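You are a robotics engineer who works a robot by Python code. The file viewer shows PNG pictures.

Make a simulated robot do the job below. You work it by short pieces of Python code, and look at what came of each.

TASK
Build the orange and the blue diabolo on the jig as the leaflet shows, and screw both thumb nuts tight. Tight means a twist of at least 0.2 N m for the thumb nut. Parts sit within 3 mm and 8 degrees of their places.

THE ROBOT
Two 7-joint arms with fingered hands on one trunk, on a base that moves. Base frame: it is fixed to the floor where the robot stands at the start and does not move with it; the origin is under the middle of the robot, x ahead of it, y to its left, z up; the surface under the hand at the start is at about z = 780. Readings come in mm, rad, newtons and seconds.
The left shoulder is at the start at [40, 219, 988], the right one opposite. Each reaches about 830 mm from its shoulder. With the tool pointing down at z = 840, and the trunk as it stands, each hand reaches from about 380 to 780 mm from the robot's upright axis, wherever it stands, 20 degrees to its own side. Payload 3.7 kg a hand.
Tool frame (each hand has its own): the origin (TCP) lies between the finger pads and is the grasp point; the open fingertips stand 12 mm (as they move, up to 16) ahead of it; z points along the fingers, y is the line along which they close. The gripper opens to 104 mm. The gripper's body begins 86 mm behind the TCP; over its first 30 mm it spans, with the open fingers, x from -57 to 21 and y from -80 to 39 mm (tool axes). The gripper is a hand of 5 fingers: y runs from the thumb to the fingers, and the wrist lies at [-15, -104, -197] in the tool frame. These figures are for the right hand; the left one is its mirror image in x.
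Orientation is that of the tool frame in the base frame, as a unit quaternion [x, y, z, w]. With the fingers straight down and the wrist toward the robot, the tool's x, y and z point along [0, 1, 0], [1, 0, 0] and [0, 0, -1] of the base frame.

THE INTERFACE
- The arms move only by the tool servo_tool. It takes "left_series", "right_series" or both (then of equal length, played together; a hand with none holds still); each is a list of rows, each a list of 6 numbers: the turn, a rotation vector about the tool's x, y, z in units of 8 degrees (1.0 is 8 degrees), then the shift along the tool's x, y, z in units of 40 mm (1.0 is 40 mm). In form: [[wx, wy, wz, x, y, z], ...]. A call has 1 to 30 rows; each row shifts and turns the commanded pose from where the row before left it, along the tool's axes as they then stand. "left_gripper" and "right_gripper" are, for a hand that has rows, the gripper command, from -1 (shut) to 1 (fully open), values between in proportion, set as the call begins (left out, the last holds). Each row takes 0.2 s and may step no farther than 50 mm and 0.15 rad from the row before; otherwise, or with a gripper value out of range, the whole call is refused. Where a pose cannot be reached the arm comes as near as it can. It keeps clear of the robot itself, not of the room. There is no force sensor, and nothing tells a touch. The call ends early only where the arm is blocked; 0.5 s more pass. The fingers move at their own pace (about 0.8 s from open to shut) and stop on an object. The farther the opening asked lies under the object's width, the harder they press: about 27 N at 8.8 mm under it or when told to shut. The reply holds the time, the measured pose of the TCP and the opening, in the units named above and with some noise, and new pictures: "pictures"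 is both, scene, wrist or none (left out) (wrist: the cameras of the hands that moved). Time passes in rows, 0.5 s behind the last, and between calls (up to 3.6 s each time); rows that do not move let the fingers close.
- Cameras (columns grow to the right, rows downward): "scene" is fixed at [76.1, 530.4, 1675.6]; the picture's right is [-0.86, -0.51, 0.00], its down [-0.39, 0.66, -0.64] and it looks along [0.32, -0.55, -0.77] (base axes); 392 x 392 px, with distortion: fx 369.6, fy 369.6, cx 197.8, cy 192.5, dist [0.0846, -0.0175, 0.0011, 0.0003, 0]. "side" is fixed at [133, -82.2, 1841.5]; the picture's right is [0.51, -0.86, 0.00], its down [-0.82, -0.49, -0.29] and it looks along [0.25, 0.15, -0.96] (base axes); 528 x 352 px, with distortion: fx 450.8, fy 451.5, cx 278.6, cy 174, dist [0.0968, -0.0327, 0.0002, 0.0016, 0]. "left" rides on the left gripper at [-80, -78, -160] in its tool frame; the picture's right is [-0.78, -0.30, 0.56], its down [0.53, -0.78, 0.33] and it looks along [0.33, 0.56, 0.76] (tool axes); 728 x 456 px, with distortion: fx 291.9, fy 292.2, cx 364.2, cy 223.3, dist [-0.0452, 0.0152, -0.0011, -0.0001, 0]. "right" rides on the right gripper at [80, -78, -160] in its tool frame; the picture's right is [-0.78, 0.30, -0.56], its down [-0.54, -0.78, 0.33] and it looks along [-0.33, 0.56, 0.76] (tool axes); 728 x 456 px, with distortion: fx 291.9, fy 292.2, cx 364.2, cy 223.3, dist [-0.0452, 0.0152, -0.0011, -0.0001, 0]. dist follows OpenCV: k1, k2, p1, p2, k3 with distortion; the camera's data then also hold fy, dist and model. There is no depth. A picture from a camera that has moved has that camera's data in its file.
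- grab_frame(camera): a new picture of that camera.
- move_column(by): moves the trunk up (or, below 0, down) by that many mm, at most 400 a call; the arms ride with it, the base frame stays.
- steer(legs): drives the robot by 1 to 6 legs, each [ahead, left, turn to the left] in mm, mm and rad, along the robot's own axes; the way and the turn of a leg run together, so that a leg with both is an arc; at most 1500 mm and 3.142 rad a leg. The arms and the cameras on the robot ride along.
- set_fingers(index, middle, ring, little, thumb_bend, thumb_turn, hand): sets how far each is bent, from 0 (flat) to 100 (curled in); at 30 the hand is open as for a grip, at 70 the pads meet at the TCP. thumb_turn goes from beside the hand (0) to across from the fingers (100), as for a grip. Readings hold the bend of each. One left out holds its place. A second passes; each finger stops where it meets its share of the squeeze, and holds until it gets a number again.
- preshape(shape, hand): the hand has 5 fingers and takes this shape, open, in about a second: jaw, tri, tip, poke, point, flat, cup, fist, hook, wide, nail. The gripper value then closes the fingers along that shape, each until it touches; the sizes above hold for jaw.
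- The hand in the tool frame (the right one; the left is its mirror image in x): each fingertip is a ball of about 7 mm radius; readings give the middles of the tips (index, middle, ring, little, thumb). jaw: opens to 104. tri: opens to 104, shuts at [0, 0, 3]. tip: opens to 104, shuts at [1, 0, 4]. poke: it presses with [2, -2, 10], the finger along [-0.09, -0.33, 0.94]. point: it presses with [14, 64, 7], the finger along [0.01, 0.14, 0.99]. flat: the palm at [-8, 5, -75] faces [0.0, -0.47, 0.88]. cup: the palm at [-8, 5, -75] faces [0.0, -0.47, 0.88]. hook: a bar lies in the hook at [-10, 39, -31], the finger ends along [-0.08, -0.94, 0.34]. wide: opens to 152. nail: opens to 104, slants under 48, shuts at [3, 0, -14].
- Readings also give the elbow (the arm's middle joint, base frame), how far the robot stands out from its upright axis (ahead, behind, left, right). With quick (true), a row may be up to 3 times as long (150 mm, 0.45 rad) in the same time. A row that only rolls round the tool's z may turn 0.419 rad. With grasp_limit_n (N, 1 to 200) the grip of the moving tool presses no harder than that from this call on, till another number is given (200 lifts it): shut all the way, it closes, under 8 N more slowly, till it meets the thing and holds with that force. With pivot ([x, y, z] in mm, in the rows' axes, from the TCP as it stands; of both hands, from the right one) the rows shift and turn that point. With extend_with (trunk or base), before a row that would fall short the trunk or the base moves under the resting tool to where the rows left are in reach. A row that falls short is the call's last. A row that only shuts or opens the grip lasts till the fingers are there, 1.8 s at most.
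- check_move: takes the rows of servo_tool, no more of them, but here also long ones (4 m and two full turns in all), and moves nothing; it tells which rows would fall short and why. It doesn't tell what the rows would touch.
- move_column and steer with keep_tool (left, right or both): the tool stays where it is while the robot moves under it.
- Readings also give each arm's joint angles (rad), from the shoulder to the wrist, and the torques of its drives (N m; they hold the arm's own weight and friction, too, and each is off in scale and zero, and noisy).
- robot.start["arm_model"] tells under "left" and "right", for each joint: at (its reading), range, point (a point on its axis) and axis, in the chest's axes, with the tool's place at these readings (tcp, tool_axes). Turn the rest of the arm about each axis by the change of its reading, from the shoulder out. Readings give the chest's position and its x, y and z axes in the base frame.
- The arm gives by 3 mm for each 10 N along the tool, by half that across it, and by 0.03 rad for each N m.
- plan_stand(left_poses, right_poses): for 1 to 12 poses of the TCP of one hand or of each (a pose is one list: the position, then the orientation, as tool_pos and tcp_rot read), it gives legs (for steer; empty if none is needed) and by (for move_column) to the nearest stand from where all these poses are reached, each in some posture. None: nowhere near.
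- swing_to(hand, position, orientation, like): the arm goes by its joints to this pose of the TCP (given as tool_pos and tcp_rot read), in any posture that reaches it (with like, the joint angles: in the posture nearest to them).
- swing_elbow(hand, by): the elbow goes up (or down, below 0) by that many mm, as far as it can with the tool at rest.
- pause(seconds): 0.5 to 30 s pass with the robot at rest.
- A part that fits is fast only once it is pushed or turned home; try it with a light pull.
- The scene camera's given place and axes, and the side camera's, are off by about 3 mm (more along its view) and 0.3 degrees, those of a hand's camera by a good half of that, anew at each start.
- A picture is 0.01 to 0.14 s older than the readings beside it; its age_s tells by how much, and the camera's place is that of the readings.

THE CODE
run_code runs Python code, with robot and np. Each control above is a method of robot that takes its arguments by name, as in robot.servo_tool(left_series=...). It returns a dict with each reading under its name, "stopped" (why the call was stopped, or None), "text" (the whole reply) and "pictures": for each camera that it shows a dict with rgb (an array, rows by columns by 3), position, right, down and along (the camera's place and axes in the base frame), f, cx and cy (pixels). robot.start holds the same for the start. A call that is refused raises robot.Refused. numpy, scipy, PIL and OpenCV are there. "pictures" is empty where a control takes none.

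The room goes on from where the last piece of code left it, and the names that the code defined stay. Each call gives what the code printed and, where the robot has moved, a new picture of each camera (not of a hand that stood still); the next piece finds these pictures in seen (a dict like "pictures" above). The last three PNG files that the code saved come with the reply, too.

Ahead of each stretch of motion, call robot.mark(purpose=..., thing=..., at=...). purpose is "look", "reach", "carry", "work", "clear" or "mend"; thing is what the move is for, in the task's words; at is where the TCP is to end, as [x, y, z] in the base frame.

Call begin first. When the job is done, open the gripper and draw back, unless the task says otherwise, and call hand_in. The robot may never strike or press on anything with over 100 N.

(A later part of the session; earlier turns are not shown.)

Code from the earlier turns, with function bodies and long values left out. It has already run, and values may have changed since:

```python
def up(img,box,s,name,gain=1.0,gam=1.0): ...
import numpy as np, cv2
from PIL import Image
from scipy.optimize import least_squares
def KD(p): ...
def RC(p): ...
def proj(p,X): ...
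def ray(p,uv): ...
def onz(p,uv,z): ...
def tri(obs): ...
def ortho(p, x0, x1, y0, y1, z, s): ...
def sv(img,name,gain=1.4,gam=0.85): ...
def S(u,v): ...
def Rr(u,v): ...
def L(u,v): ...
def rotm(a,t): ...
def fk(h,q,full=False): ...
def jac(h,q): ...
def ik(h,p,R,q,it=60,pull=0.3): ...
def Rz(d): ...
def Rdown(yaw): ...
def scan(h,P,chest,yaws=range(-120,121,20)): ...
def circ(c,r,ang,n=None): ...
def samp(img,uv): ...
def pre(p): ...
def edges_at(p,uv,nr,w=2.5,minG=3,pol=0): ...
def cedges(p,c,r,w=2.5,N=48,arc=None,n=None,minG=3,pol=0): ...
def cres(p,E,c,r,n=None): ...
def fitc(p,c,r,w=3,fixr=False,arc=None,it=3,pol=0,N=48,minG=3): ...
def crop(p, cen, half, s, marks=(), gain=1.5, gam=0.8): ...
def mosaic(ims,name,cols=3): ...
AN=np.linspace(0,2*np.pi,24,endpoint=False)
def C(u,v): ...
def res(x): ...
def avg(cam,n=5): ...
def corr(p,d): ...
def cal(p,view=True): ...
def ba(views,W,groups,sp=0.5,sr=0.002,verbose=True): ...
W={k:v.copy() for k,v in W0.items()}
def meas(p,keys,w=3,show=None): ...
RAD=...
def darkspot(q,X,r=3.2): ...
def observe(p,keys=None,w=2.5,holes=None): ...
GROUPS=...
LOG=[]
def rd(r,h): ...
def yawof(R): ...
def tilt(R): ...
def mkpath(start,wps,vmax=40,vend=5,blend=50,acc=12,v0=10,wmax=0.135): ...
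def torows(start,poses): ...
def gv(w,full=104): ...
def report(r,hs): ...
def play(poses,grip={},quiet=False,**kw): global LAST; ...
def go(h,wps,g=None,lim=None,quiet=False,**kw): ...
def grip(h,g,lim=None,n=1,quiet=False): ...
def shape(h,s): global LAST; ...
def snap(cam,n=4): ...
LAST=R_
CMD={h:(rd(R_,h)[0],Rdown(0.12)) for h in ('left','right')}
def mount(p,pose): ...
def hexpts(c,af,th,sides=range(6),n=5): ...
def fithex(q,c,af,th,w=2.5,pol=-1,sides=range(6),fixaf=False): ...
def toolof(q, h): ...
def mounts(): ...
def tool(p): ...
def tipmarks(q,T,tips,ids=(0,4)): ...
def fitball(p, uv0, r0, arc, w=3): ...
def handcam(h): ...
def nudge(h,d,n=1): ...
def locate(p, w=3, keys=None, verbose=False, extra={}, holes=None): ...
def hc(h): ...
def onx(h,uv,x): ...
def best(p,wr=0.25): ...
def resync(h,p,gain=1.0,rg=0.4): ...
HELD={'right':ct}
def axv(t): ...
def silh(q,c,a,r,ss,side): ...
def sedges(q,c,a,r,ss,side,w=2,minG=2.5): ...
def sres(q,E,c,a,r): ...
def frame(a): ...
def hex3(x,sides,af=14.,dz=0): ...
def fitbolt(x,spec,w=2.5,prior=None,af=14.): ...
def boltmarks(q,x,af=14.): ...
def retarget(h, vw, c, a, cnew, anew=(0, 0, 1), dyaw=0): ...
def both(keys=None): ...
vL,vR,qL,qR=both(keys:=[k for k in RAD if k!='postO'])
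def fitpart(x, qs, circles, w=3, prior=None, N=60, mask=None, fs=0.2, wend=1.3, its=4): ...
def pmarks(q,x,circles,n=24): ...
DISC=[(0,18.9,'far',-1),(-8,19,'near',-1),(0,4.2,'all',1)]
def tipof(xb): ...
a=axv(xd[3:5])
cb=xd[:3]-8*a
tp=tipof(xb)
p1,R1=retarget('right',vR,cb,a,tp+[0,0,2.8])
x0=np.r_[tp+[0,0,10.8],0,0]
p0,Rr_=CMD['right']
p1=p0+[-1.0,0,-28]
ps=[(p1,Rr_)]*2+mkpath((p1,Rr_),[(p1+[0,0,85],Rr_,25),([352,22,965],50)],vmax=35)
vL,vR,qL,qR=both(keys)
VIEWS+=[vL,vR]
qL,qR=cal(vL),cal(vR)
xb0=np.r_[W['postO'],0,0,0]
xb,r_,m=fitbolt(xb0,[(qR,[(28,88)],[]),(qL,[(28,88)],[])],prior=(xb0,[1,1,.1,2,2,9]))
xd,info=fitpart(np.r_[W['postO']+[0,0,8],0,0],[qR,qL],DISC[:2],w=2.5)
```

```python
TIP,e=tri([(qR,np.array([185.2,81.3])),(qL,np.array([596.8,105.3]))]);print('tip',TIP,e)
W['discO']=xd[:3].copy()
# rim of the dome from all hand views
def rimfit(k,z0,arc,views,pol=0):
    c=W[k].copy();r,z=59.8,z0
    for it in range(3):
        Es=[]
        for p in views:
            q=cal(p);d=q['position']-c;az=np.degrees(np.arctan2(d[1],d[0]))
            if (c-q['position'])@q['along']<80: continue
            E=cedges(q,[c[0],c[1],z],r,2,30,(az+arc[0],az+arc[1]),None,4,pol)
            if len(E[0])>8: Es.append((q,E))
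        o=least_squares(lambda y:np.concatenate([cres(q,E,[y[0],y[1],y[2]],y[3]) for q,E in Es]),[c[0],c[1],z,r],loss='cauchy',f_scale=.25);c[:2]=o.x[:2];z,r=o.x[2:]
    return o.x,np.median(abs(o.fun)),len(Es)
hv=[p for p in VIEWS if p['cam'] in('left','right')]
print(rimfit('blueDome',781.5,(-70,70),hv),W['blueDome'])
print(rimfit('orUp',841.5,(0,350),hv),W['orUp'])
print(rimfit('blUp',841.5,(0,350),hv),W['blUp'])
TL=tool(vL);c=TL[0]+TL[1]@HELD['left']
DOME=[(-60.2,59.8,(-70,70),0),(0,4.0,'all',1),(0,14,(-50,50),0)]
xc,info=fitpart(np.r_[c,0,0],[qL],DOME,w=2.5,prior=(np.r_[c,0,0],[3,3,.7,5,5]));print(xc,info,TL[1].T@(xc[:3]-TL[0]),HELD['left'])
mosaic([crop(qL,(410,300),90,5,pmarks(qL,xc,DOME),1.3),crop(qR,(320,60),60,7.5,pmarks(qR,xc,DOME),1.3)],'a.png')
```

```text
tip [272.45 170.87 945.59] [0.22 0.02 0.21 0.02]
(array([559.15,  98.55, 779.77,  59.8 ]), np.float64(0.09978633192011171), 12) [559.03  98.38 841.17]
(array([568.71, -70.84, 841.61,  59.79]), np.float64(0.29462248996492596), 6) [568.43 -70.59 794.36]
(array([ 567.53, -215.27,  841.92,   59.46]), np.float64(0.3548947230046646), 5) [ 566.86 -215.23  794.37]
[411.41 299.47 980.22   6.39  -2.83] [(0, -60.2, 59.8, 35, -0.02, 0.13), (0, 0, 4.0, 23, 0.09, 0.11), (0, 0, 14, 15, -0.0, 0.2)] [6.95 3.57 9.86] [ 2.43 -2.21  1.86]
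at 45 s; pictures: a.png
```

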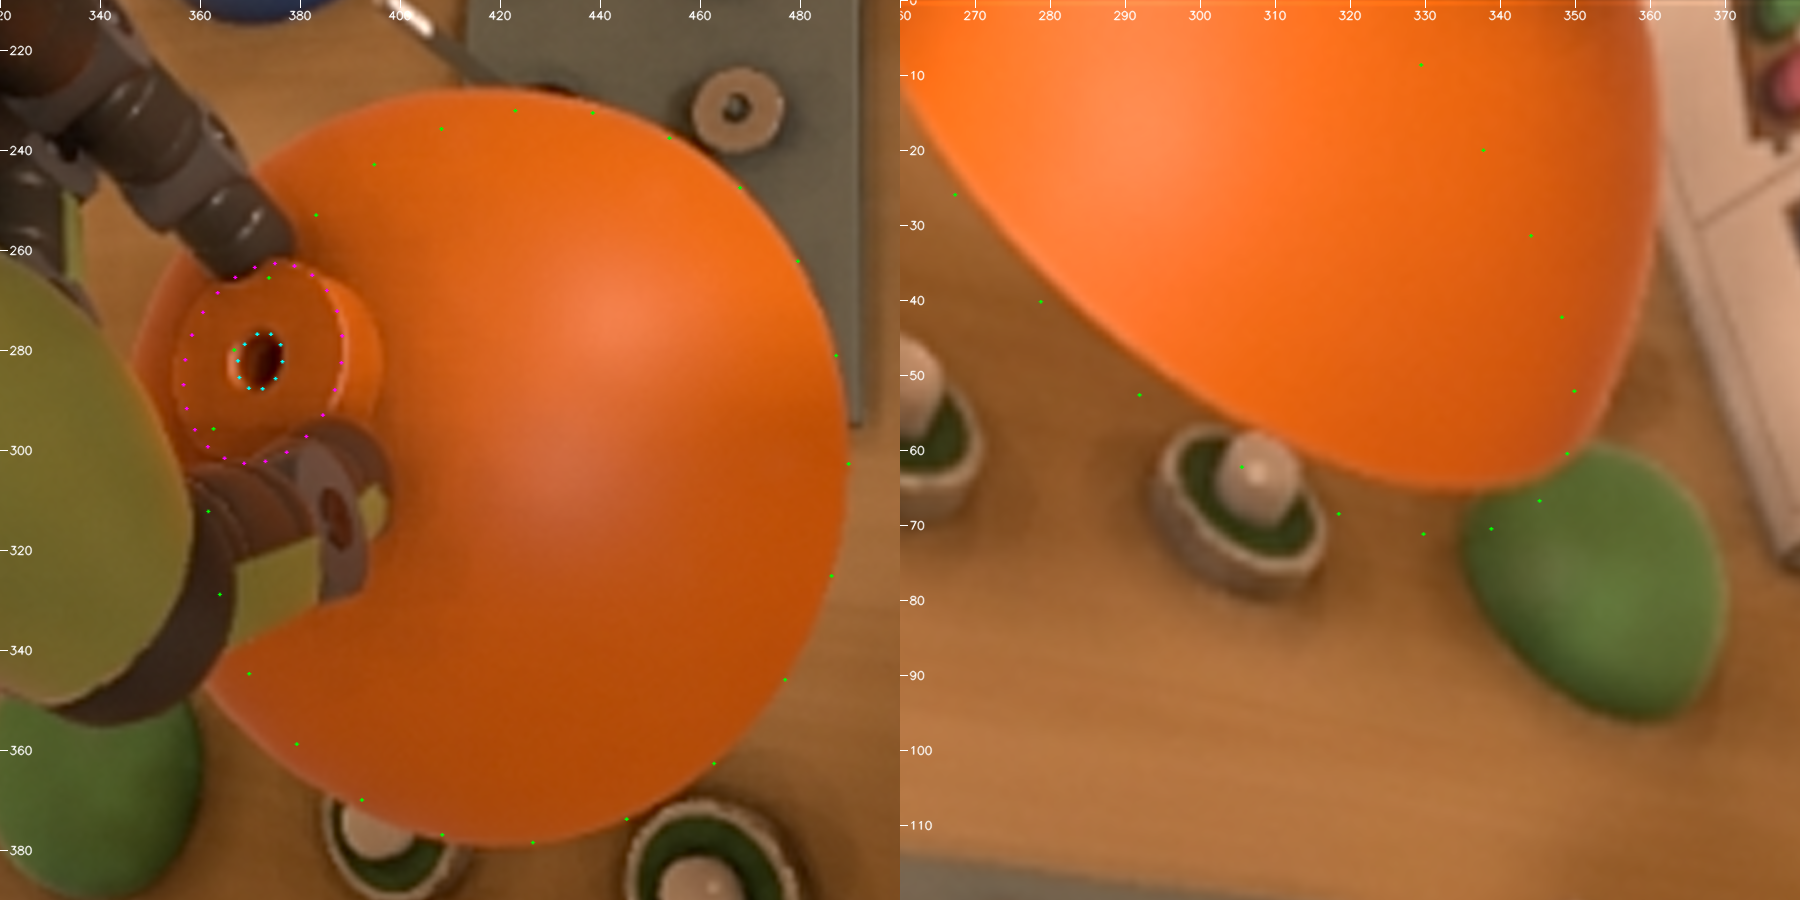

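```python
lib9='''
from scipy.spatial import ConvexHull
def bodypts(x,prof,n=120):
    a=axv(x[3:5]);an=np.linspace(0,2*np.pi,n,endpoint=False);u=circ([0,0,0],1,an,a)
    return (x[:3]+prof[:,0,None,None]*a+prof[:,1,None,None]*u[None]).reshape(-1,3)
def fproj(q,X):
    Xc=(X-q['position'])@RC(q).T;x=Xc[:,0]/Xc[:,2];y=Xc[:,1]/Xc[:,2];k1,k2,p1,p2,k3=q['dist'];r2=x*x+y*y;d=1+k1*r2+k2*r2*r2
    return np.c_[q['f']*(x*d+2*p1*x*y+p2*(r2+2*x*x))+q['cx'],q['fy']*(y*d+p1*(r2+2*y*y)+2*p2*x*y)+q['cy']]
def hulledges(q,x,prof,w,N=90,col=None,minG=5):
    U=fproj(q,bodypts(x,prof));H=U[ConvexHull(U).vertices];H=np.r_[H,H[:1]]
    s=np.r_[0,np.cumsum(np.linalg.norm(np.diff(H,axis=0),axis=1))];t=np.linspace(0,s[-1],N,endpoint=False)
    I=lambda t:np.c_[np.interp(t%s[-1],s,H[:,0]),np.interp(t%s[-1],s,H[:,1])]
    uv=I(t);d=I(t+2)-I(t-2);d/=np.linalg.norm(d,axis=1)[:,None];nr=np.c_[d[:,1],-d[:,0]];nr*=np.sign(((uv-uv.mean(0))*nr).sum(1))[:,None]
    e,ok,gm=edges_at(q,uv,nr,w,minG)
    if col is not None: ok&=col(samp(pre(q),e-2.5*nr))&~col(samp(pre(q),e+2.5*nr))
    return e[ok],nr[ok]
def hullres(q,E,x,prof):
    e,nr=E
    if len(e)==0: return np.zeros(0)
    return (fproj(q,bodypts(x,prof))@nr.T).max(0)-(e*nr).sum(1)
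isblue=lambda c:(c[...,2]>c[...,0]*0.85)
isorange=lambda c:(c[...,1]<0.47*c[...,0])&(c[...,2]<0.26*c[...,0])&(c[...,0]>60)
'''
open('lib9.py','w').write(lib9); exec(lib9)
th=np.linspace(0,1,14)
def mkprof(y):
    # y: rim depth, rim r, three bulge terms
    h=np.sin(th*np.pi/2*0.98)/np.sin(np.pi/2*0.98)*(y[0]-9);base=np.sqrt(np.maximum(60.1**2-(h/(y[0]-9)*52.4+6.05)**2,1))*y[1]/59.8;u=h/(y[0]-9)
    return np.c_[-y[0]+h,base+u*(1-u)*(y[2]+y[3]*u+y[4]*u*u)]
y=np.array([61.,59.8,0,0,0]);xB=np.r_[W['blueDome'],0,0]
for it,w in enumerate((5,3,1.5)):
    Es=[(cal(p),hulledges(cal(p),xB,mkprof(y),w,col=isblue)) for p in hv if (xB[:3]-p['position'])@p['along']>120]
    o=least_squares(lambda y:np.concatenate([hullres(q,E,xB,mkprof(y)) for q,E in Es]+[y[2:]*0.02]),y,loss='cauchy',f_scale=.5 if it else 2,diff_step=None);y=o.x;print(y,np.median(abs(o.fun)),len(o.fun))
PROF=mkprof(y);print(PROF.T)
print([float(np.round(np.median(hullres(q,E,xB,PROF)),2)) for q,E in Es if len(E[0])])
```

```text
[ 61.49  59.7   -2.93 -12.1   20.76] 0.14775174676094593 879
[61.43 59.74 -4.99 -1.73  7.58] 0.13683410715555056 895
[61.43 59.73 -5.58  1.33  4.17] 0.11299199853209174 884
[[-61.43 -55.24 -49.13 -43.19 -37.5  -32.16 -27.22 -22.76 -18.84 -15.52 -12.85 -10.85  -9.56  -9.  ]
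 [ 59.73  58.22  56.26  53.87  51.02  47.71  43.92  39.68  35.04  30.09  25.03  20.17  16.13  13.97]]
[-0.09, 0.01, 0.09, 0.08, 0.01, 0.01, 0.0, -0.02, -0.1, 0.1, 0.0, -0.04]
at 45 s; pictures: none, as the robot has not moved
```

```python
lib10='''
def fitcup(x,qs,col,prof,circles,w=4,prior=None,its=4,mask=None):
    x=np.array(x,float)
    for it in range(its):
        ww=[w,(w+1.5)/2,1.5,1.3,1.3][it];a=axv(x[3:5]);Hs=[];Es=[]
        for vi,q in enumerate(qs):
            Hs.append((q,hulledges(q,x,prof,ww,col=col)))
            d=q['position']-x[:3];d=d-a*(d@a);az=np.degrees(np.arctan2(d[1],d[0]))
            for cc in circles:
                if len(cc)>4 and vi not in cc[4]: continue
                dz,r,wh,pol=cc[:4];lo,hi=(0,345) if wh=='all' else wh
                E=cedges(q,x[:3]+a*dz,r,min(ww,2.5) if r<6 else ww,24 if r<20 else 60,(az+lo,az+hi),a,3,pol)
                if mask is not None and len(E[0]):
                    ok=mask(q,E[0],E[2],cc);E=tuple(e[ok] for e in E)
                Es.append((q,E,dz,r,vi))
        def f(y):
            a=axv(y[3:5]);o=[hullres(q,E,y,prof) for q,E in Hs]+[cres(q,E,y[:3]+a*dz,r,a) for q,E,dz,r,vi in Es]
            if prior is not None: o.append((y-prior[0])/np.array(prior[1])*0.3)
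            return np.concatenate(o)
        o=least_squares(f,x,loss='cauchy',f_scale=.25 if it>1 else .8,diff_step=1e-5,x_scale=1.0);x=o.x
    a=axv(x[3:5]);R=lambda r:(len(r),float(np.round(np.median(r),2)),float(np.round(np.median(abs(r)),2))) if len(r) else None
    return x,[R(hullres(q,E,x,prof)) for q,E in Hs]+[(vi,r,R(cres(q,E,x[:3]+a*dz,r,a))) for q,E,dz,r,vi in Es]
def hullmarks(q,x,prof):
    U=fproj(q,bodypts(x,prof,40));return [U[ConvexHull(U).vertices]]
'''
lib10=lib10.replace(",diff_step=1e-5,x_scale=1.0","")
open('lib10.py','w').write(lib10); exec(lib10)
DOME=[(0,4.1,'all',1),(0,14,(-50,50),0)]
xc,info=fitcup(np.r_[c,0,0],[qL,qR],isorange,PROF,[d+([0],) for d in DOME],w=4);print(xc,info,TL[1].T@(xc[:3]-TL[0]),HELD['left'])
mosaic([crop(qL,(410,300),90,4,hullmarks(qL,xc,PROF)+pmarks(qL,xc,DOME),1.3),crop(qR,(320,60),60,6,hullmarks(qR,xc,PROF),1.3)],'a.png')
```

```text
[406.38 300.45 988.34   1.62  -1.73] [(72, -0.14, 0.21), (47, -0.15, 0.15), (0, 4.1, (19, 0.26, 0.26)), (0, 14, (13, 0.95, 0.95))] [3.07 0.19 1.75] [ 2.43 -2.21  1.86]
at 45 s; pictures: a.png
```

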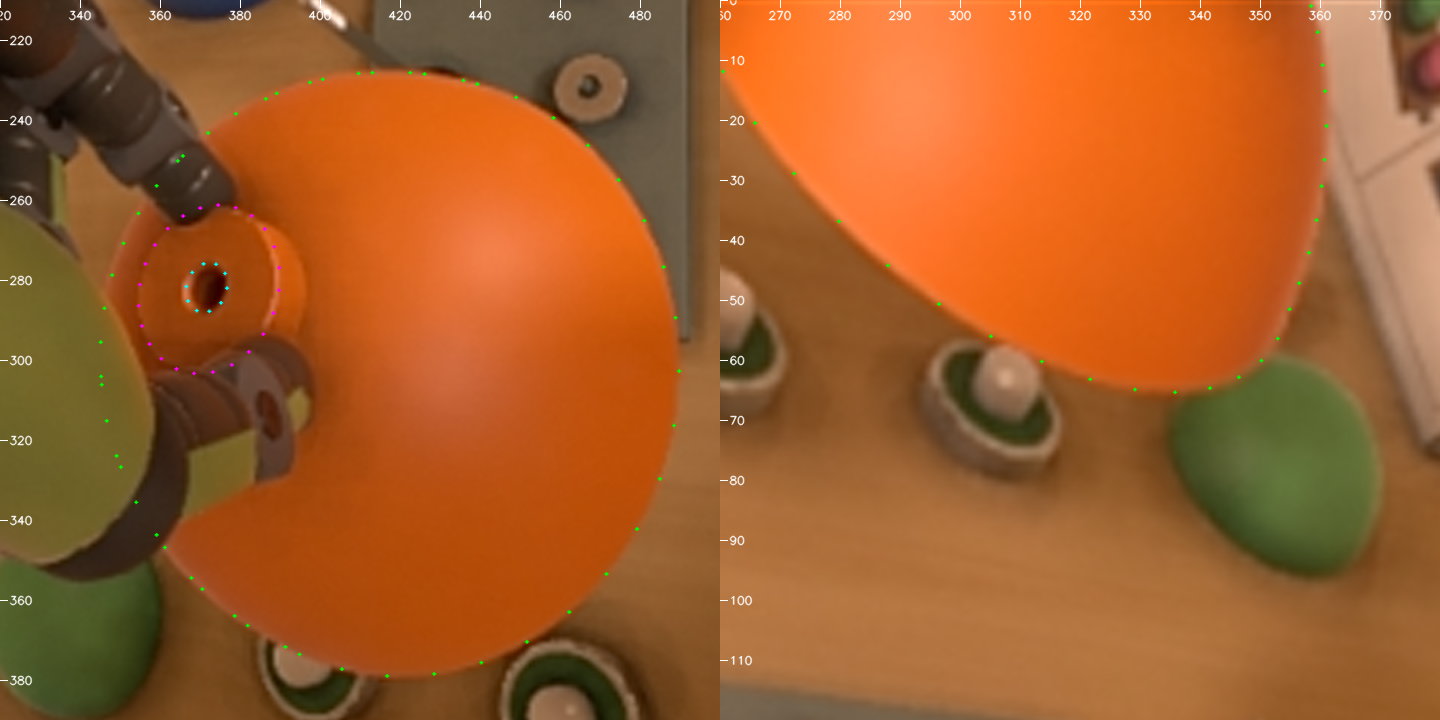

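```python
robot.mark(purpose='carry',thing='orange cup onto the orange bolt',at=[270,168,935])
resync('left',vL,1.0,0.0)
FLOOR=14.6
p1,R1=retarget('left',vL,xc[:3],axv(xc[3:5]),TIP+[0,0,FLOOR+4],dyaw=22)
go('left',[([392,288,1032],CMD['left'][1],30),(np.r_[p1[:2],1035],R1,22),(p1,R1)],vmax=28,vend=3,acc=9)
keys=[k for k in RAD if k!='postO']
vL,vR,qL,qR=both(keys);print(list(vL['obs']),list(vR['obs']))
x0=np.r_[TIP+[0,0,FLOOR+4],0,0]
xc,info=fitcup(x0,[qL,qR],isorange,PROF,[(0,4.0,'all',1)],w=5);print(xc,info,'bottom',xc[:3]-FLOOR*axv(xc[3:5]),TIP)
mosaic([crop(qL,(410,300),90,4.5,hullmarks(qL,xc,PROF)+pmarks(qL,xc,DOME),1.3),crop(qR,proj(qR,xc[:3]-[0,0,35])[0],110,3.7,hullmarks(qR,xc,PROF)+pmarks(qR,xc,DOME),1.3)],'a.png')
```

```text
left pos [271.2 171.7 965.5] yaw -37.9 tilt [ 2.04 -1.04] err [ 0.86  3.1  -0.4 ] w 21.0 q [ 1.46  0.86 -0.76  2.11  1.51 -1.65  0.53]
   tips [[0.0, 16.9, 3.5], [7.5, -1.6, -59.5], [25.4, -4.3, -66.4], [36.7, -6.5, -70.5], [-0.1, -19.9, 2.8]] bend [62.0, 100.0, 100.0, 100.0, 60.0, 100.0]
['w3', 'cf1', 'cf2', 'sp1', 'sp2', 'postB', 'ringB', 'nut2'] ['w3', 'cf1', 'sw1', 'sw2', 'sp1', 'postB', 'ringB', 'cd1', 'cd2', 'nut1', 'nut2']
[272.87 173.54 964.17  -0.85  -0.3 ] [(73, -0.1, 0.22), (62, -0.11, 0.21), (0, 4.0, (20, 0.37, 0.37)), (1, 4.0, (20, 0.22, 0.37))] bottom [273.09 173.62 949.57] [272.45 170.87 945.59]
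at 48 s; pictures: scene, left, side, a.png
```

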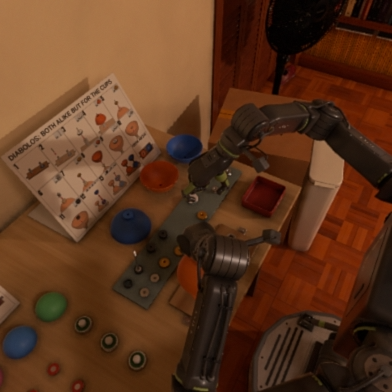

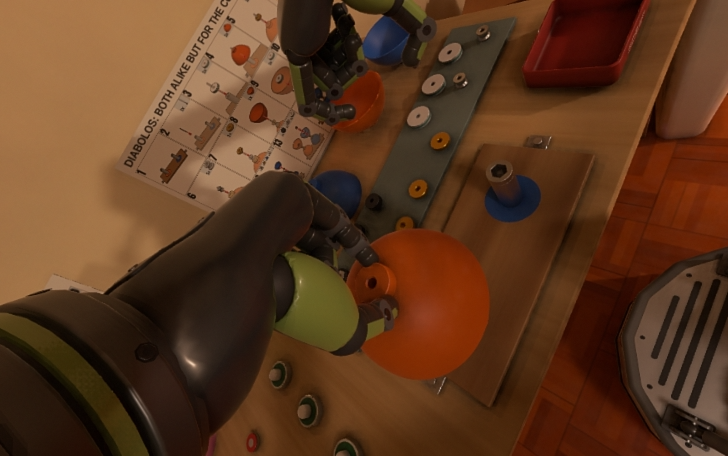

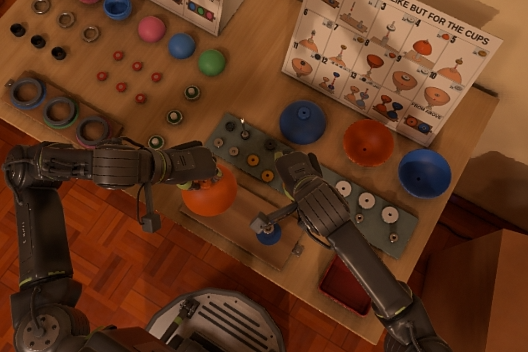

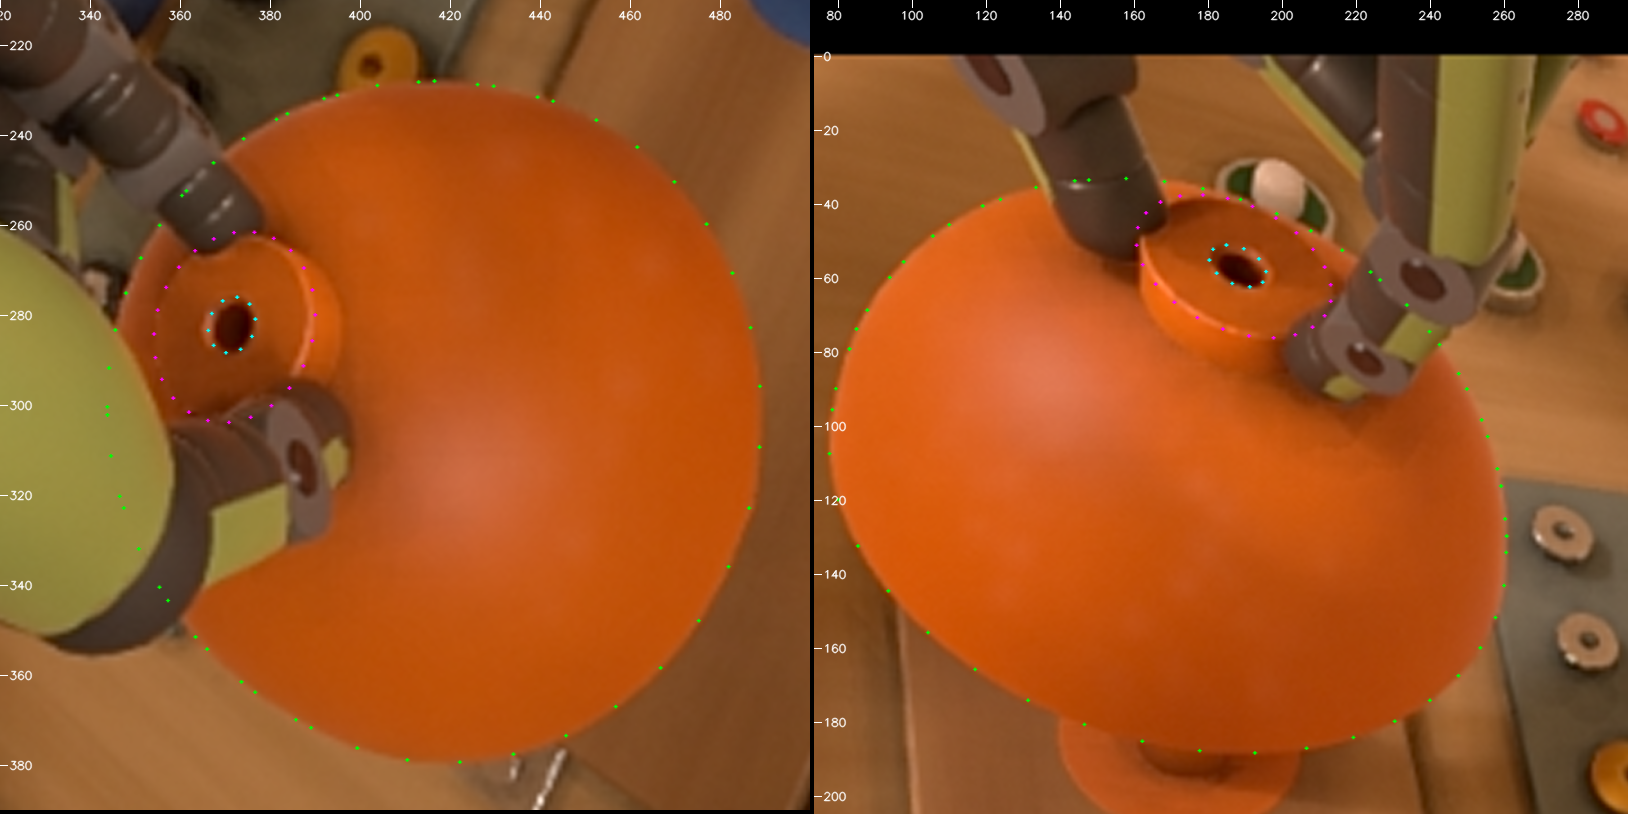

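```python
def cupcheck(x0,show=True,col=isorange,circles=[(0,4.0,'all',1)]):
    global vL,vR,qL,qR
    vL,vR,qL,qR=both(keys)
    xc,info=fitcup(x0,[qL,qR],col,PROF,circles,w=3);print(xc,info,'\nbottom',xc[:3]-FLOOR*axv(xc[3:5]),'tip',TIP)
    if show: mosaic([crop(q,proj(q,xc[:3])[0],40,7,hullmarks(q,xc,PROF)+pmarks(q,xc,DOME),1.3) for q in (qL,qR)],'a.png')
    return xc
d=np.r_[(TIP-(xc[:3]-FLOOR*axv(xc[3:5])))[:2],-1.5]
play({'left':nudge('left',d,2)})
xc=cupcheck(np.r_[xc[:3]+d,xc[3:5]],show=False)
```

```text
left pos [269.9 167.1 965.2] yaw -37.9 tilt [ 1.94 -1.09] err [0.2  1.25 0.8 ] w 21.3 q [ 1.46  0.85 -0.77  2.12  1.5  -1.65  0.54]
   tips [[-0.1, 15.5, 4.4], [7.5, -1.6, -59.5], [25.4, -4.3, -66.4], [36.7, -6.5, -70.5], [0.6, -20.1, 2.1]] bend [62.0, 100.0, 100.0, 100.0, 60.0, 100.0]
[271.21 168.98 963.52  -1.08  -0.62] [(72, -0.15, 0.21), (65, -0.09, 0.19), (0, 4.0, (18, 0.37, 0.53)), (1, 4.0, (21, 0.45, 0.57))] 
bottom [271.49 169.14 948.92] tip [272.45 170.87 945.59]
at 49 s; pictures: scene, left, side
```

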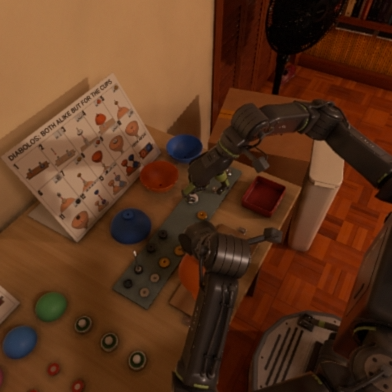

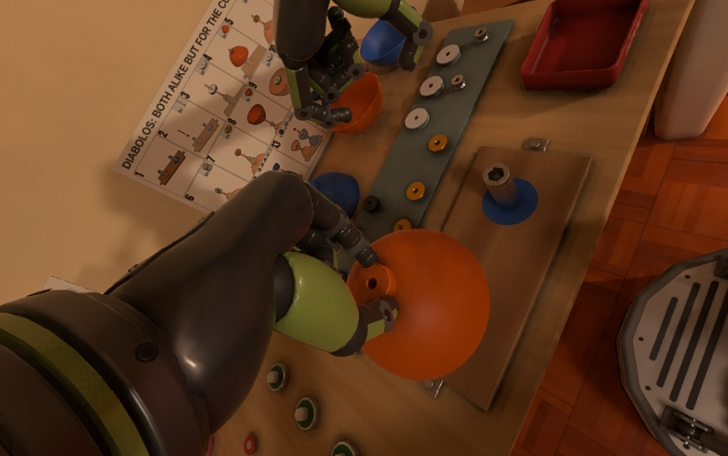

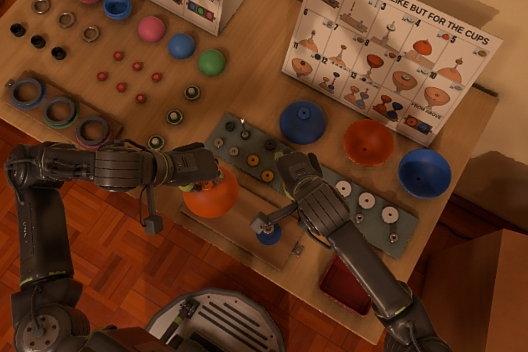

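```python
print([l['time_s'] for l in LOG[-8:]])
print(vL['position'],seen['left']['position'])
xc=cupcheck(xc,show=False);print(vL['position'])
for l in LOG[-2:]: print(l['chest position'],l['left_joint angles'],l['left_elbow'],l['robot x, y, heading'])
```

```text
[34.9, 37.6, 38.6, 40.1, 41.4, 44.9, 47.9, 48.5]
[ 154.6  153.7 1121.4] [ 154.6  153.7 1121.4]
[271.14 169.03 963.52  -1.14  -0.62] [(73, -0.13, 0.23), (64, -0.09, 0.19), (0, 4.0, (19, 0.35, 0.46)), (1, 4.0, (21, 0.4, 0.71))] 
bottom [271.43 169.19 948.92] tip [272.45 170.87 945.59]
[ 154.6  153.7 1121.4]
[-136.7, 20.5, 987.3] [1.459, 0.86, -0.764, 2.114, 1.51, -1.648, 0.525] [119.6, 472.2, 976.9] [-138.4, 17.7, 0.001]
[-136.7, 20.3, 987.3] [1.461, 0.848, -0.77, 2.119, 1.503, -1.649, 0.539] [123.8, 468.2, 978.1] [-138.4, 17.7, 0.001]
at 49 s; pictures: none, as the robot has not moved
```

```python
p0,Rl=CMD['left'];d=np.array([0.7,1.2,0])
play({'left':[(p0+d+[0,0,-z],Rl) for z in (1,3,5.5,8)]})
xc=cupcheck(np.r_[TIP[:2],xc[2]-8,xc[3:5]])
```

```text
left pos [272.5 167.4 956.7] yaw -38.1 tilt [ 1.94 -1.1 ] err [2.1  0.35 0.3 ] w 21.3 q [ 1.44  0.86 -0.77  2.13  1.49 -1.64  0.54]
   tips [[-0.1, 15.5, 4.4], [7.5, -1.6, -59.5], [25.4, -4.3, -66.4], [36.7, -6.5, -70.5], [0.6, -20.1, 2.1]] bend [62.0, 100.0, 100.0, 100.0, 60.0, 100.0]
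[271.8  170.28 955.58  -0.81  -0.23] [(72, -0.1, 0.21), (65, -0.07, 0.15), (0, 4.0, (17, 0.25, 0.46)), (1, 4.0, (20, 0.25, 0.41))] 
bottom [272.01 170.33 940.98] tip [272.45 170.87 945.59]
at 50 s; pictures: scene, left, side, a.png
```

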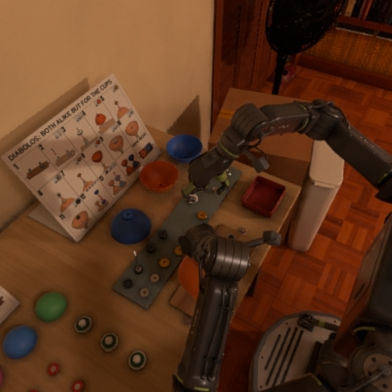

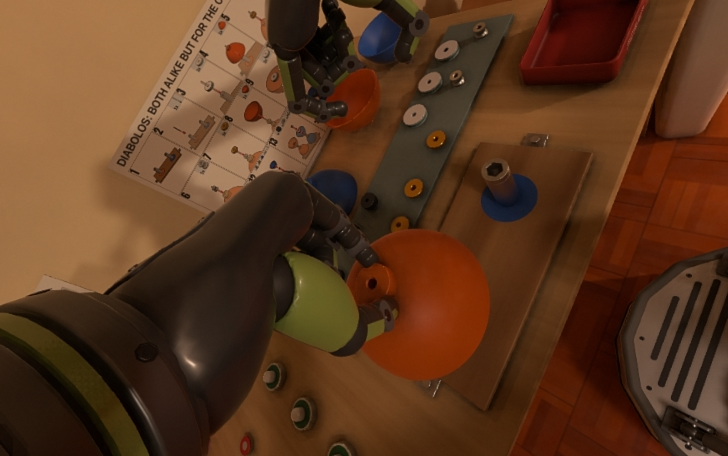

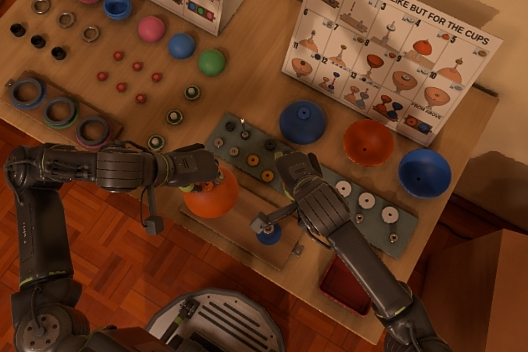

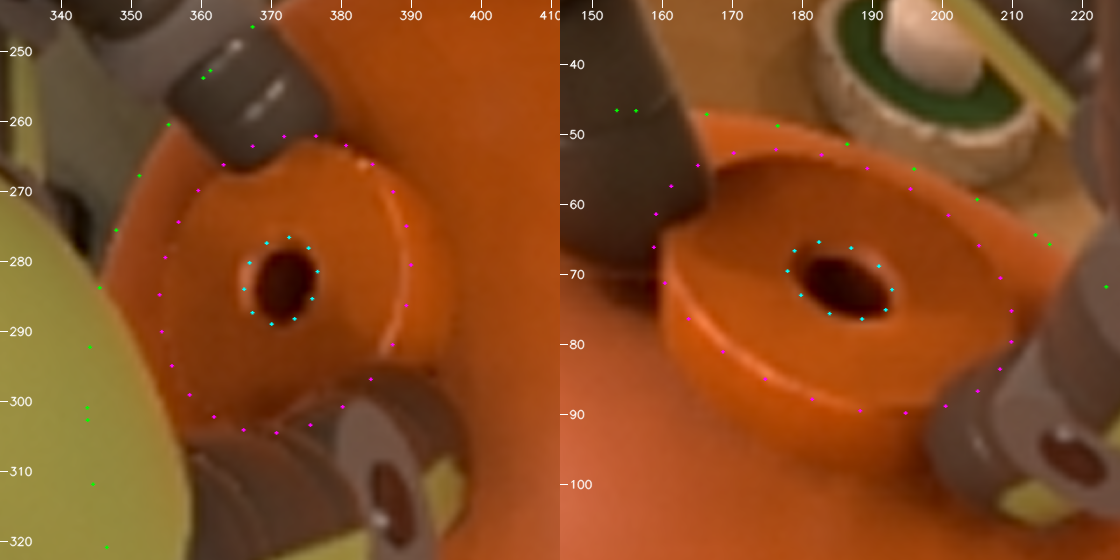

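```python
p0,Rl=CMD['left'];T=tool(vL);p1=p0+[0.3,0.4,908-T[0][2]]
play({'left':mkpath(CMD['left'],[(p1,Rl)],vmax=11,v0=5,vend=4)},quiet=True)
vL,vR,qL,qR=both(keys);im1=crop(qR,proj(qR,np.r_[TIP[:2],905])[0],60,5,[],1.4)
xc2,info=fitcup(np.r_[TIP[:2],906.5,0,0],[qL,qR],isorange,PROF,[],w=4);print(xc2,info)
mosaic([im1,crop(qL,(375,280),60,5,[],1.4)],'a.png')
```

```text
[271.24 170.25 908.66  -1.83  -0.22] [(71, 0.0, 0.1), (71, -0.01, 0.1)]
at 52 s; pictures: scene, left, side, a.png
```

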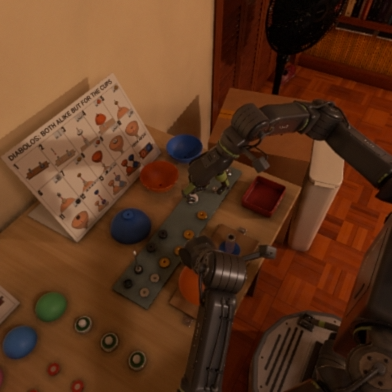

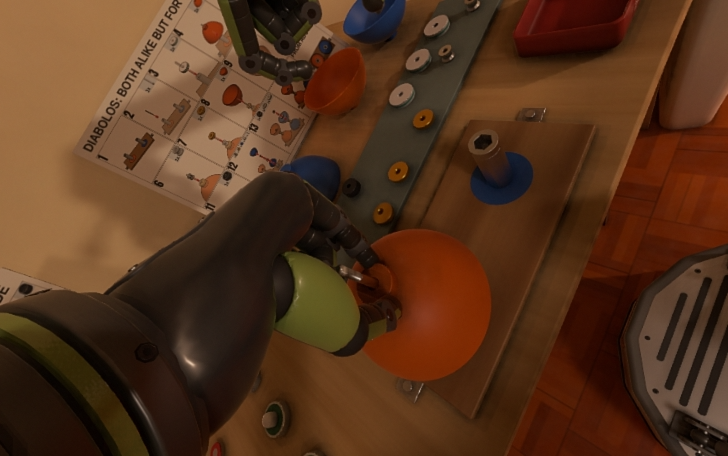

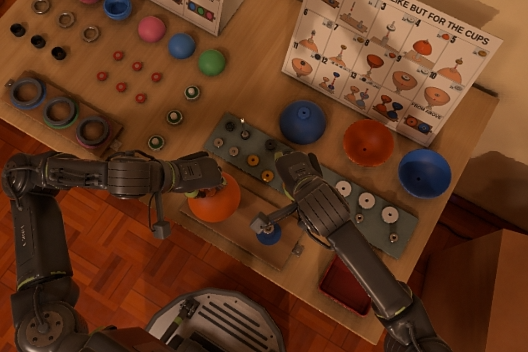

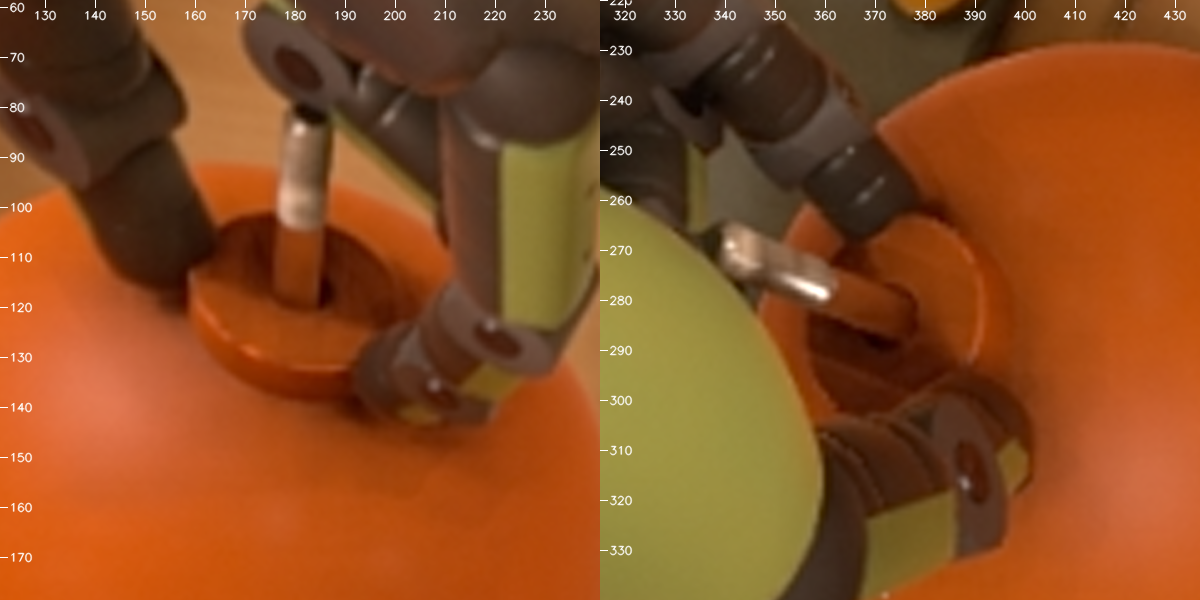

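```python
lib11='''
def chest(r):
    return np.array(r['chest position'],float),np.array(r['chest axes'],float).T
def seg(a,b,r0,r1,n):
    return [np.r_[np.array(a)+(np.array(b)-np.array(a))*t,r0+(r1-r0)*t] for t in np.linspace(0,1,n)]
HANDS=np.array(seg([-15,-104,-197],[-15,-68,-148],46,44,4)+seg([-12,-50,-125],[-12,-5,-95],36,30,4)+seg([-32,-45,-122],[-36,10,-92],26,22,4)+seg([4,-30,-110],[6,25,-85],20,18,4)
   +seg([-42,28,-80],[6,38,-75],14,14,4)+seg([0,-40,-80],[0,-48,-45],24,18,3)+seg([-42,20,-50],[-10,22,-40],14,14,3)+[[80,-78,-160,26],[85,-85,-175,26]]+seg([70,-85,-170],[20,-80,-165],12,12,4))
def spheres(h,q,C,pose=None):
    p,R,pts,axs=fk(h,q,True);pts=pts@C[1].T+C[0]
    if pose is None: pose=(C[1]@p+C[0],C[1]@R)
    H=HANDS.copy()
    if h=='left': H[:,0]*=-1
    H[:,:3]=H[:,:3]@pose[1].T+pose[0]
    A=np.array(seg(pts[1],pts[3],58,55,7)+seg(pts[3],pts[4],58,46,3)+seg(pts[4],pts[5],44,42,8))
    return np.r_[A,H]
'''
open('lib11.py','w').write(lib11); exec(lib11)
ims=[]
for cam in ('side','scene'):
    p=cal(snap(cam,3));s_=2.6;im=cv2.resize((np.clip(p['rgb']/255*2.2,0,1)**.8*255).astype(np.uint8),None,fx=s_,fy=s_,interpolation=cv2.INTER_CUBIC)
    for h in ('left','right'):
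        for sp in spheres(h,LAST[h+'_joint angles'],chest(LAST),rd(LAST,h)):
            u=(proj(p,circ(sp[:3],sp[3],AN,sp[:3]-p['position']))+.5)*s_-.5
            cv2.polylines(im,[u.astype(np.int32)],True,(0,255,255),1,cv2.LINE_AA)
    Image.fromarray(im).save('a.png' if cam=='side' else 'b.png')
```

```text
at 52 s; pictures: a.png, b.png
```

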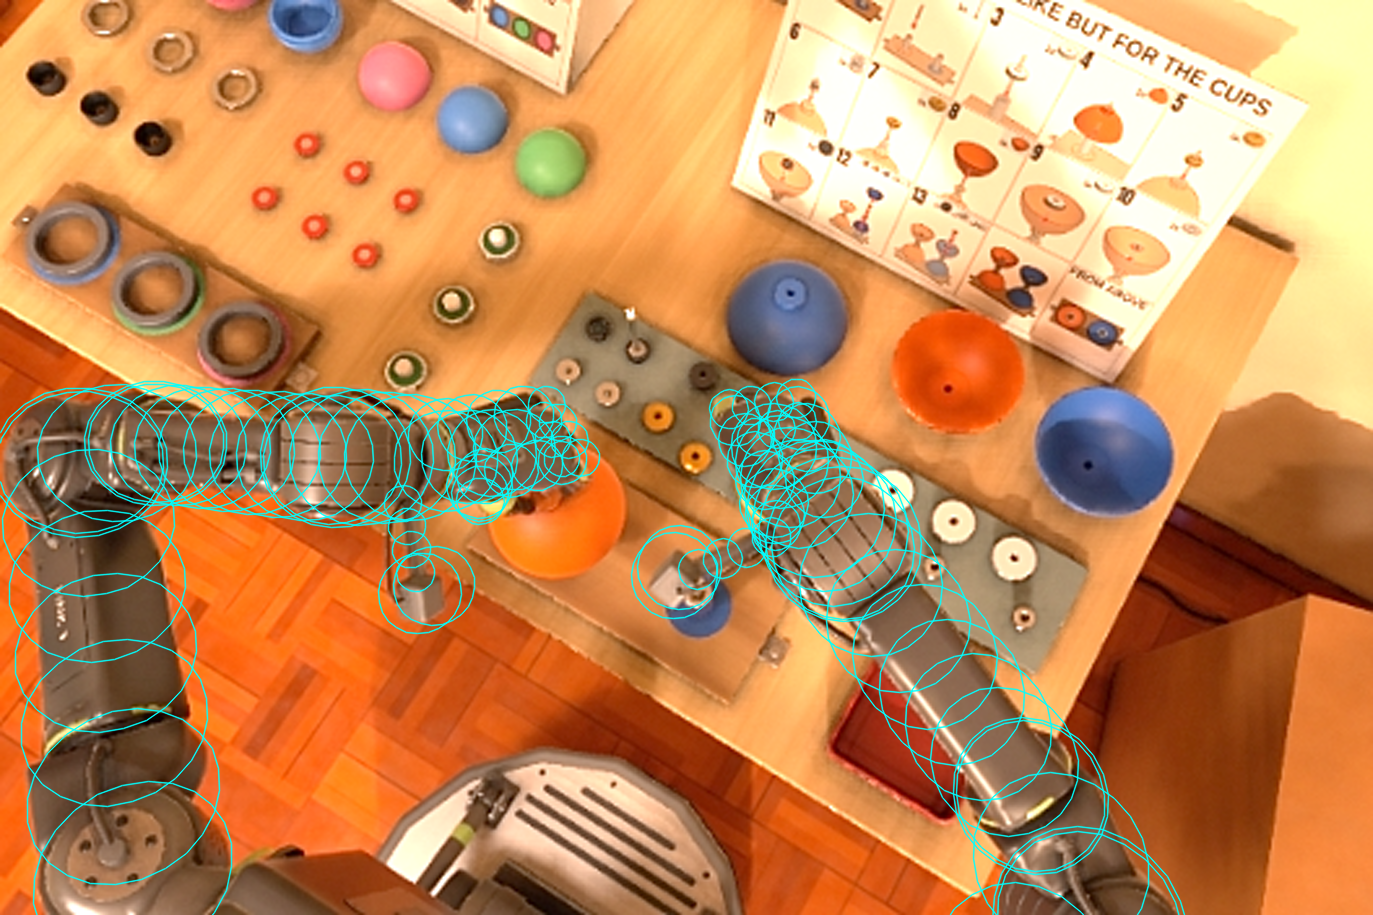

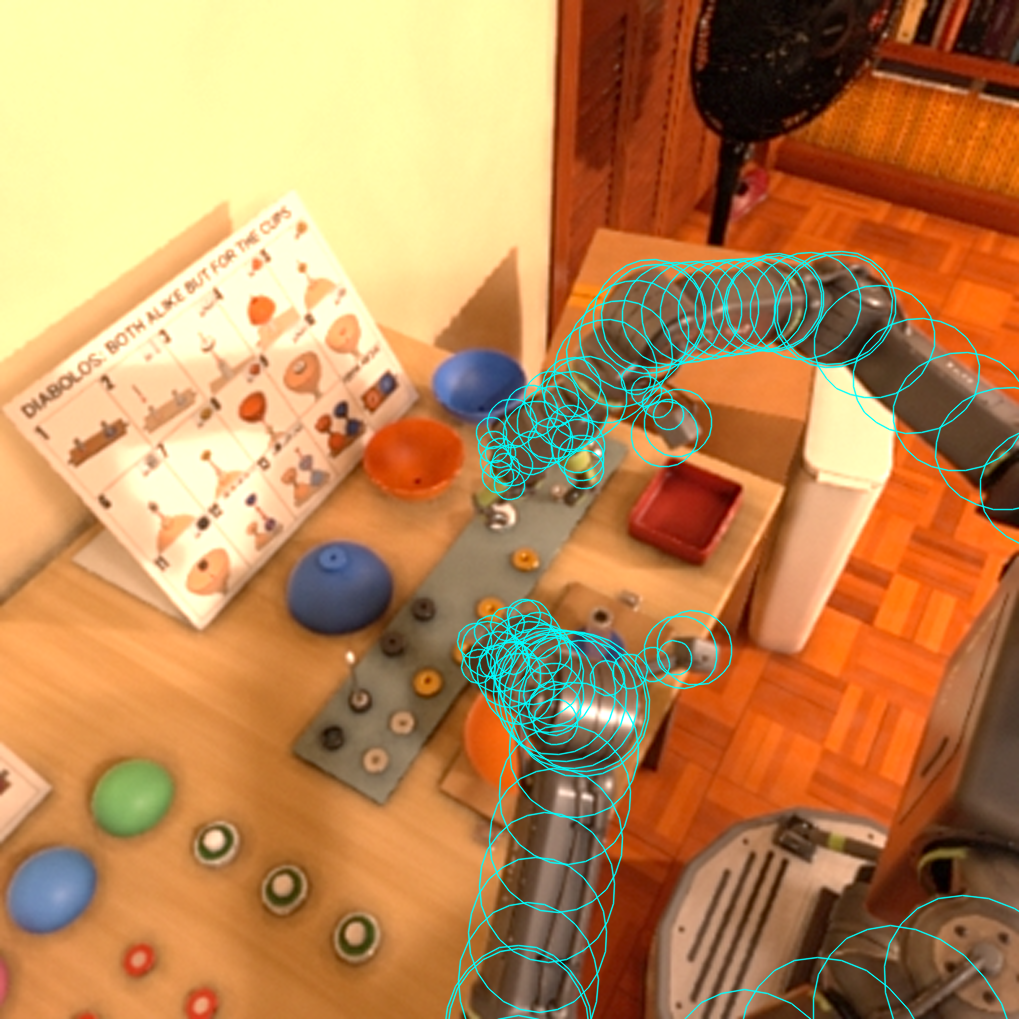

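```python
lib12='''
def pdist(r,z,poly):
    # signed distance of points (r,z) to a solid of revolution given as a closed polygon in (r,z)
    P=np.c_[r,z];A=poly;B=np.roll(poly,-1,0);d=B-A
    t=np.clip(((P[:,None]-A)*d).sum(2)/((d*d).sum(1)+1e-9),0,1);D=np.linalg.norm(P[:,None]-(A+t[...,None]*d),axis=2).min(1)
    ins=np.array([cv2.pointPolygonTest(poly.astype(np.float32),(float(a),float(b)),False)>0 for a,b in P])
    return np.where(ins,-D,D)
def rev(*pts): return np.array([(-1,pts[0][1])]+list(pts)+[(-1,pts[-1][1])],float)
ST={'post':rev((13,790),(13,855)),'bolt':rev((13,790),(13,855),(19,856),(19,864),(3,864),(3,947)),
    'low':rev((60,816),(56,829),(48,846),(35,859),(14,869),(14,915),(3,915),(3,947)),
    'full':rev((60,816),(56,829),(48,846),(35,859),(14,869),(14,918),(35,928),(48,941),(56,958),(60,972)),
    'dome':rev((60,780),(56,793),(48,810),(35,823),(14,833),(14,842)),'up':rev((14,780),(14,789),(35,799),(48,812),(56,829),(60,842)),'b':rev((12,787),(12,796),(3,796),(3,888))}
def clearance(S,skip=()):
    out=[]
    for k,(c,t) in OBS.items():
        if k in skip: continue
        d=pdist(np.linalg.norm(S[:,:2]-c,axis=1),S[:,2],ST[t])-S[:,3];out.append((d.min(),k,int(d.argmin())))
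    n=np.array([-.863,0,.505]);d=(S[:,:3]-[651,0,787])@n-S[:,3];m=(S[:,1]-S[:,3]<225)&(S[:,1]+S[:,3]>-205)&(S[:,2]-S[:,3]<1050)
    if m.any(): out.append((d[m].min(),'leaflet',int(np.where(m)[0][d[m].argmin()])))
    d=S[:18,2]-S[:18,3]-830;m=S[:18,0]+S[:18,3]>195
    if m.any(): out.append((d[m].min(),'table',int(np.where(m)[0][d[m].argmin()])))
    return sorted(out)
def simpath(h,poses,q=None,C=None,pull=0.0):
    q=np.array(LAST[h+'_joint angles']) if q is None else q;C=chest(LAST) if C is None else C;out=[]
    for p,R in poses:
        q,err,mg,pts=ik(h,C[1].T@(p-C[0]),C[1].T@R,q,it=12,pull=pull);out.append((q,err,mg,spheres(h,q,C,(p,R))))
    return out
def chk(h,poses,skip=(),q=None,C=None,verbose=True):
    sim=simpath(h,poses,q,C);worst={}
    for i,(q_,err,mg,S) in enumerate(sim):
        for d,k,j in clearance(S,skip):
            if k not in worst or d<worst[k][0]: worst[k]=(round(float(d)),i,j)
    o='right' if h=='left' else 'left';So=spheres(o,LAST[o+'_joint angles'],chest(LAST),rd(LAST,o))
    worst['arm']=(round(min(float((np.linalg.norm(s[3][:,None,:3]-So[None,:,:3],axis=2)-s[3][:,None,3]-So[None,:,3]).min()) for s in sim)),)
    w=dict(sorted(worst.items(),key=lambda a:a[1][0])[:4])
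    if verbose: print(h,'rows',len(poses),'ikerr %.1f margin %.2f'%(max(s[1] for s in sim),min(s[2] for s in sim)),w)
    return w,sim
'''
open('lib12.py','w').write(lib12); exec(lib12)
OBS={'O':(W['postO'][:2],'low'),'B':(W['postB'][:2],'post'),'b2':(W['b2'][:2],'b'),'blueDome':(W['blueDome'][:2],'dome'),'orUp':(W['orUp'][:2],'up'),'blUp':(W['blUp'][:2],'up')}
# how well does the minimum-norm model predict the controller's elbow?
for h in('left','right'):
    prev=None
    for l in LOG:
        if prev is not None and np.linalg.norm(rd(l,h)[0]-rd(prev,h)[0])>40:
            ps=mkpath(rd(prev,h),[rd(l,h)]);o=[]
            for pull in(0,.02,.1):
                s_=simpath(h,ps,np.array(prev[h+'_joint angles']),chest(l),pull)[-1];o.append(s_[3][6,:3]-l[h+'_elbow'])
            print(h,rd(l,h)[0],l[h+'_elbow'],*[a.round() for a in o])
        prev=l
def yawscan(h,k,z,yaws,C=None,q=None,skip=()):
    for y in yaws:
        st=(CMD[h][0]+[0,0,60],CMD[h][1]);P=np.r_[W[k][:2],z]
        ps=mkpath(st,[(P+[0,0,200],y),(P,y)],vmax=60);sim=simpath(h,ps,q,C);q_,err,mg,S=sim[-1]
        print(h,k,y,'err %.0f mg %.2f'%(err,mg),'elbow',S[6,:3].round(),[(round(d),kk,j) for d,kk,j in clearance(S,skip)[:3]])
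yawscan('left','cd1',780,(-45,-60,-75,-90,-105))
yawscan('left','cd2',780,(-45,-60,-75,-90,-105))
yawscan('right','cd2',780,(20,40,60,80))
```

```text
left [449.8 247.9 932.2] [152.0, 431.0, 963.4] [  6.  -9. -10.] [ 4. -5. -5.] [-3.  7. 14.]
left [452.8 250.6 857.2] [136.4, 443.1, 923.3] [ 0. -1.  4.] [-0. -0.  5.] [-1.  3. 10.]
left [274.8 167.2 942. ] [128.9, 456.4, 959.5] [0. 1. 1.] [-2.  5.  6.] [-11.  14.  23.]
left [571.5 275.1 870.8] [196.6, 352.6, 979.6] [ 4. -4.  0.] [ 4. -3.  2.] [ 2. -0.  7.]
left [403.2 298.9 991. ] [151.5, 439.7, 992.1] [-1. -1. -0.] [-3.  1.  2.] [-9.  7. 11.]
left [271.2 171.7 965.5] [119.6, 472.2, 976.9] [ 10. -13. -16.] [  6.  -8. -10.] [-6.  4. 10.]
left [272.8 167.5 910.9] [102.7, 481.3, 949.3] [ 2. -1. -1.] [ 1. -0.  2.] [-2.  3. 10.]
right [446.5   9.2 844.5] [204.8, -296.2, 977.1] [ -1.   8. -27.] [ -2.   4. -16.] [-3. -4. 15.]
right [446.6  14.9 784.5] [199.9, -296.8, 952.7] [ 1.  1. -4.] [ 1.  0. -2.] [ 1. -1.  6.]
right [351.3  21.9 937.5] [196.1, -318.9, 1023.9] [-3.  1. -0.] [-4. -0.  3.] [-7. -3. 14.]
right [272.1 168.5 947.4] [210.5, -205.5, 1058.6] [ 2.  4. -5.] [ 1.  3. -0.] [-3. -2. 16.]
right [352.6  22.  963.3] [195.1, -315.7, 1036.7] [-1.  3.  2.] [-2.  1.  6.] [-6. -2. 18.]
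left cd1 -45 err 0 mg 0.76 elbow [137. 428. 890.] [(-5, 'O', 45), (2, 'table', 7), (9, 'b2', 28)]
left cd1 -60 err 0 mg 0.71 elbow [143. 418. 887.] [(-7, 'O', 45), (-1, 'table', 7), (6, 'b2', 27)]
left cd1 -75 err 0 mg 0.61 elbow [155. 403. 888.] [(0, 'table', 7), (1, 'b2', 27), (18, 'O', 44)]
left cd1 -90 err 0 mg 0.47 elbow [169. 383. 894.] [(-6, 'b2', 26), (6, 'table', 7), (44, 'O', 44)]
left cd1 -105 err 0 mg 0.32 elbow [184. 358. 905.] [(-9, 'b2', 22), (17, 'table', 7), (60, 'blueDome', 41)]
left cd2 -45 err 0 mg 0.74 elbow [153. 405. 889.] [(1, 'table', 7), (12, 'O', 16), (57, 'b2', 27)]
left cd2 -60 err 0 mg 0.73 elbow [156. 398. 885.] [(-3, 'table', 7), (11, 'O', 45), (48, 'b2', 26)]
left cd2 -75 err 0 mg 0.65 elbow [164. 385. 884.] [(-11, 'O', 45), (-4, 'table', 7), (38, 'b2', 21)]
left cd2 -90 err 0 mg 0.53 elbow [175. 366. 889.] [(1, 'table', 7), (7, 'O', 45), (25, 'b2', 21)]
left cd2 -105 err 0 mg 0.38 elbow [188. 342. 898.] [(10, 'table', 7), (19, 'b2', 21), (31, 'O', 44)]
right cd2 20 err 0 mg 0.56 elbow [ 217. -232.  979.] [(-6, 'O', 45), (47, 'B', 21), (73, 'b2', 37)]
right cd2 40 err 0 mg 0.51 elbow [ 213. -251.  959.] [(26, 'O', 44), (53, 'B', 21), (66, 'b2', 37)]
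right cd2 60 err 4 mg 0.00 elbow [ 212. -256.  961.] [(62, 'O', 44), (63, 'blueDome', 41), (65, 'B', 44)]
right cd2 80 err 122 mg 0.00 elbow [ 212. -230.  934.] [(46, 'table', 7), (57, 'O', 37), (60, 'B', 44)]
at 52 s; pictures: none, as the robot has not moved
```

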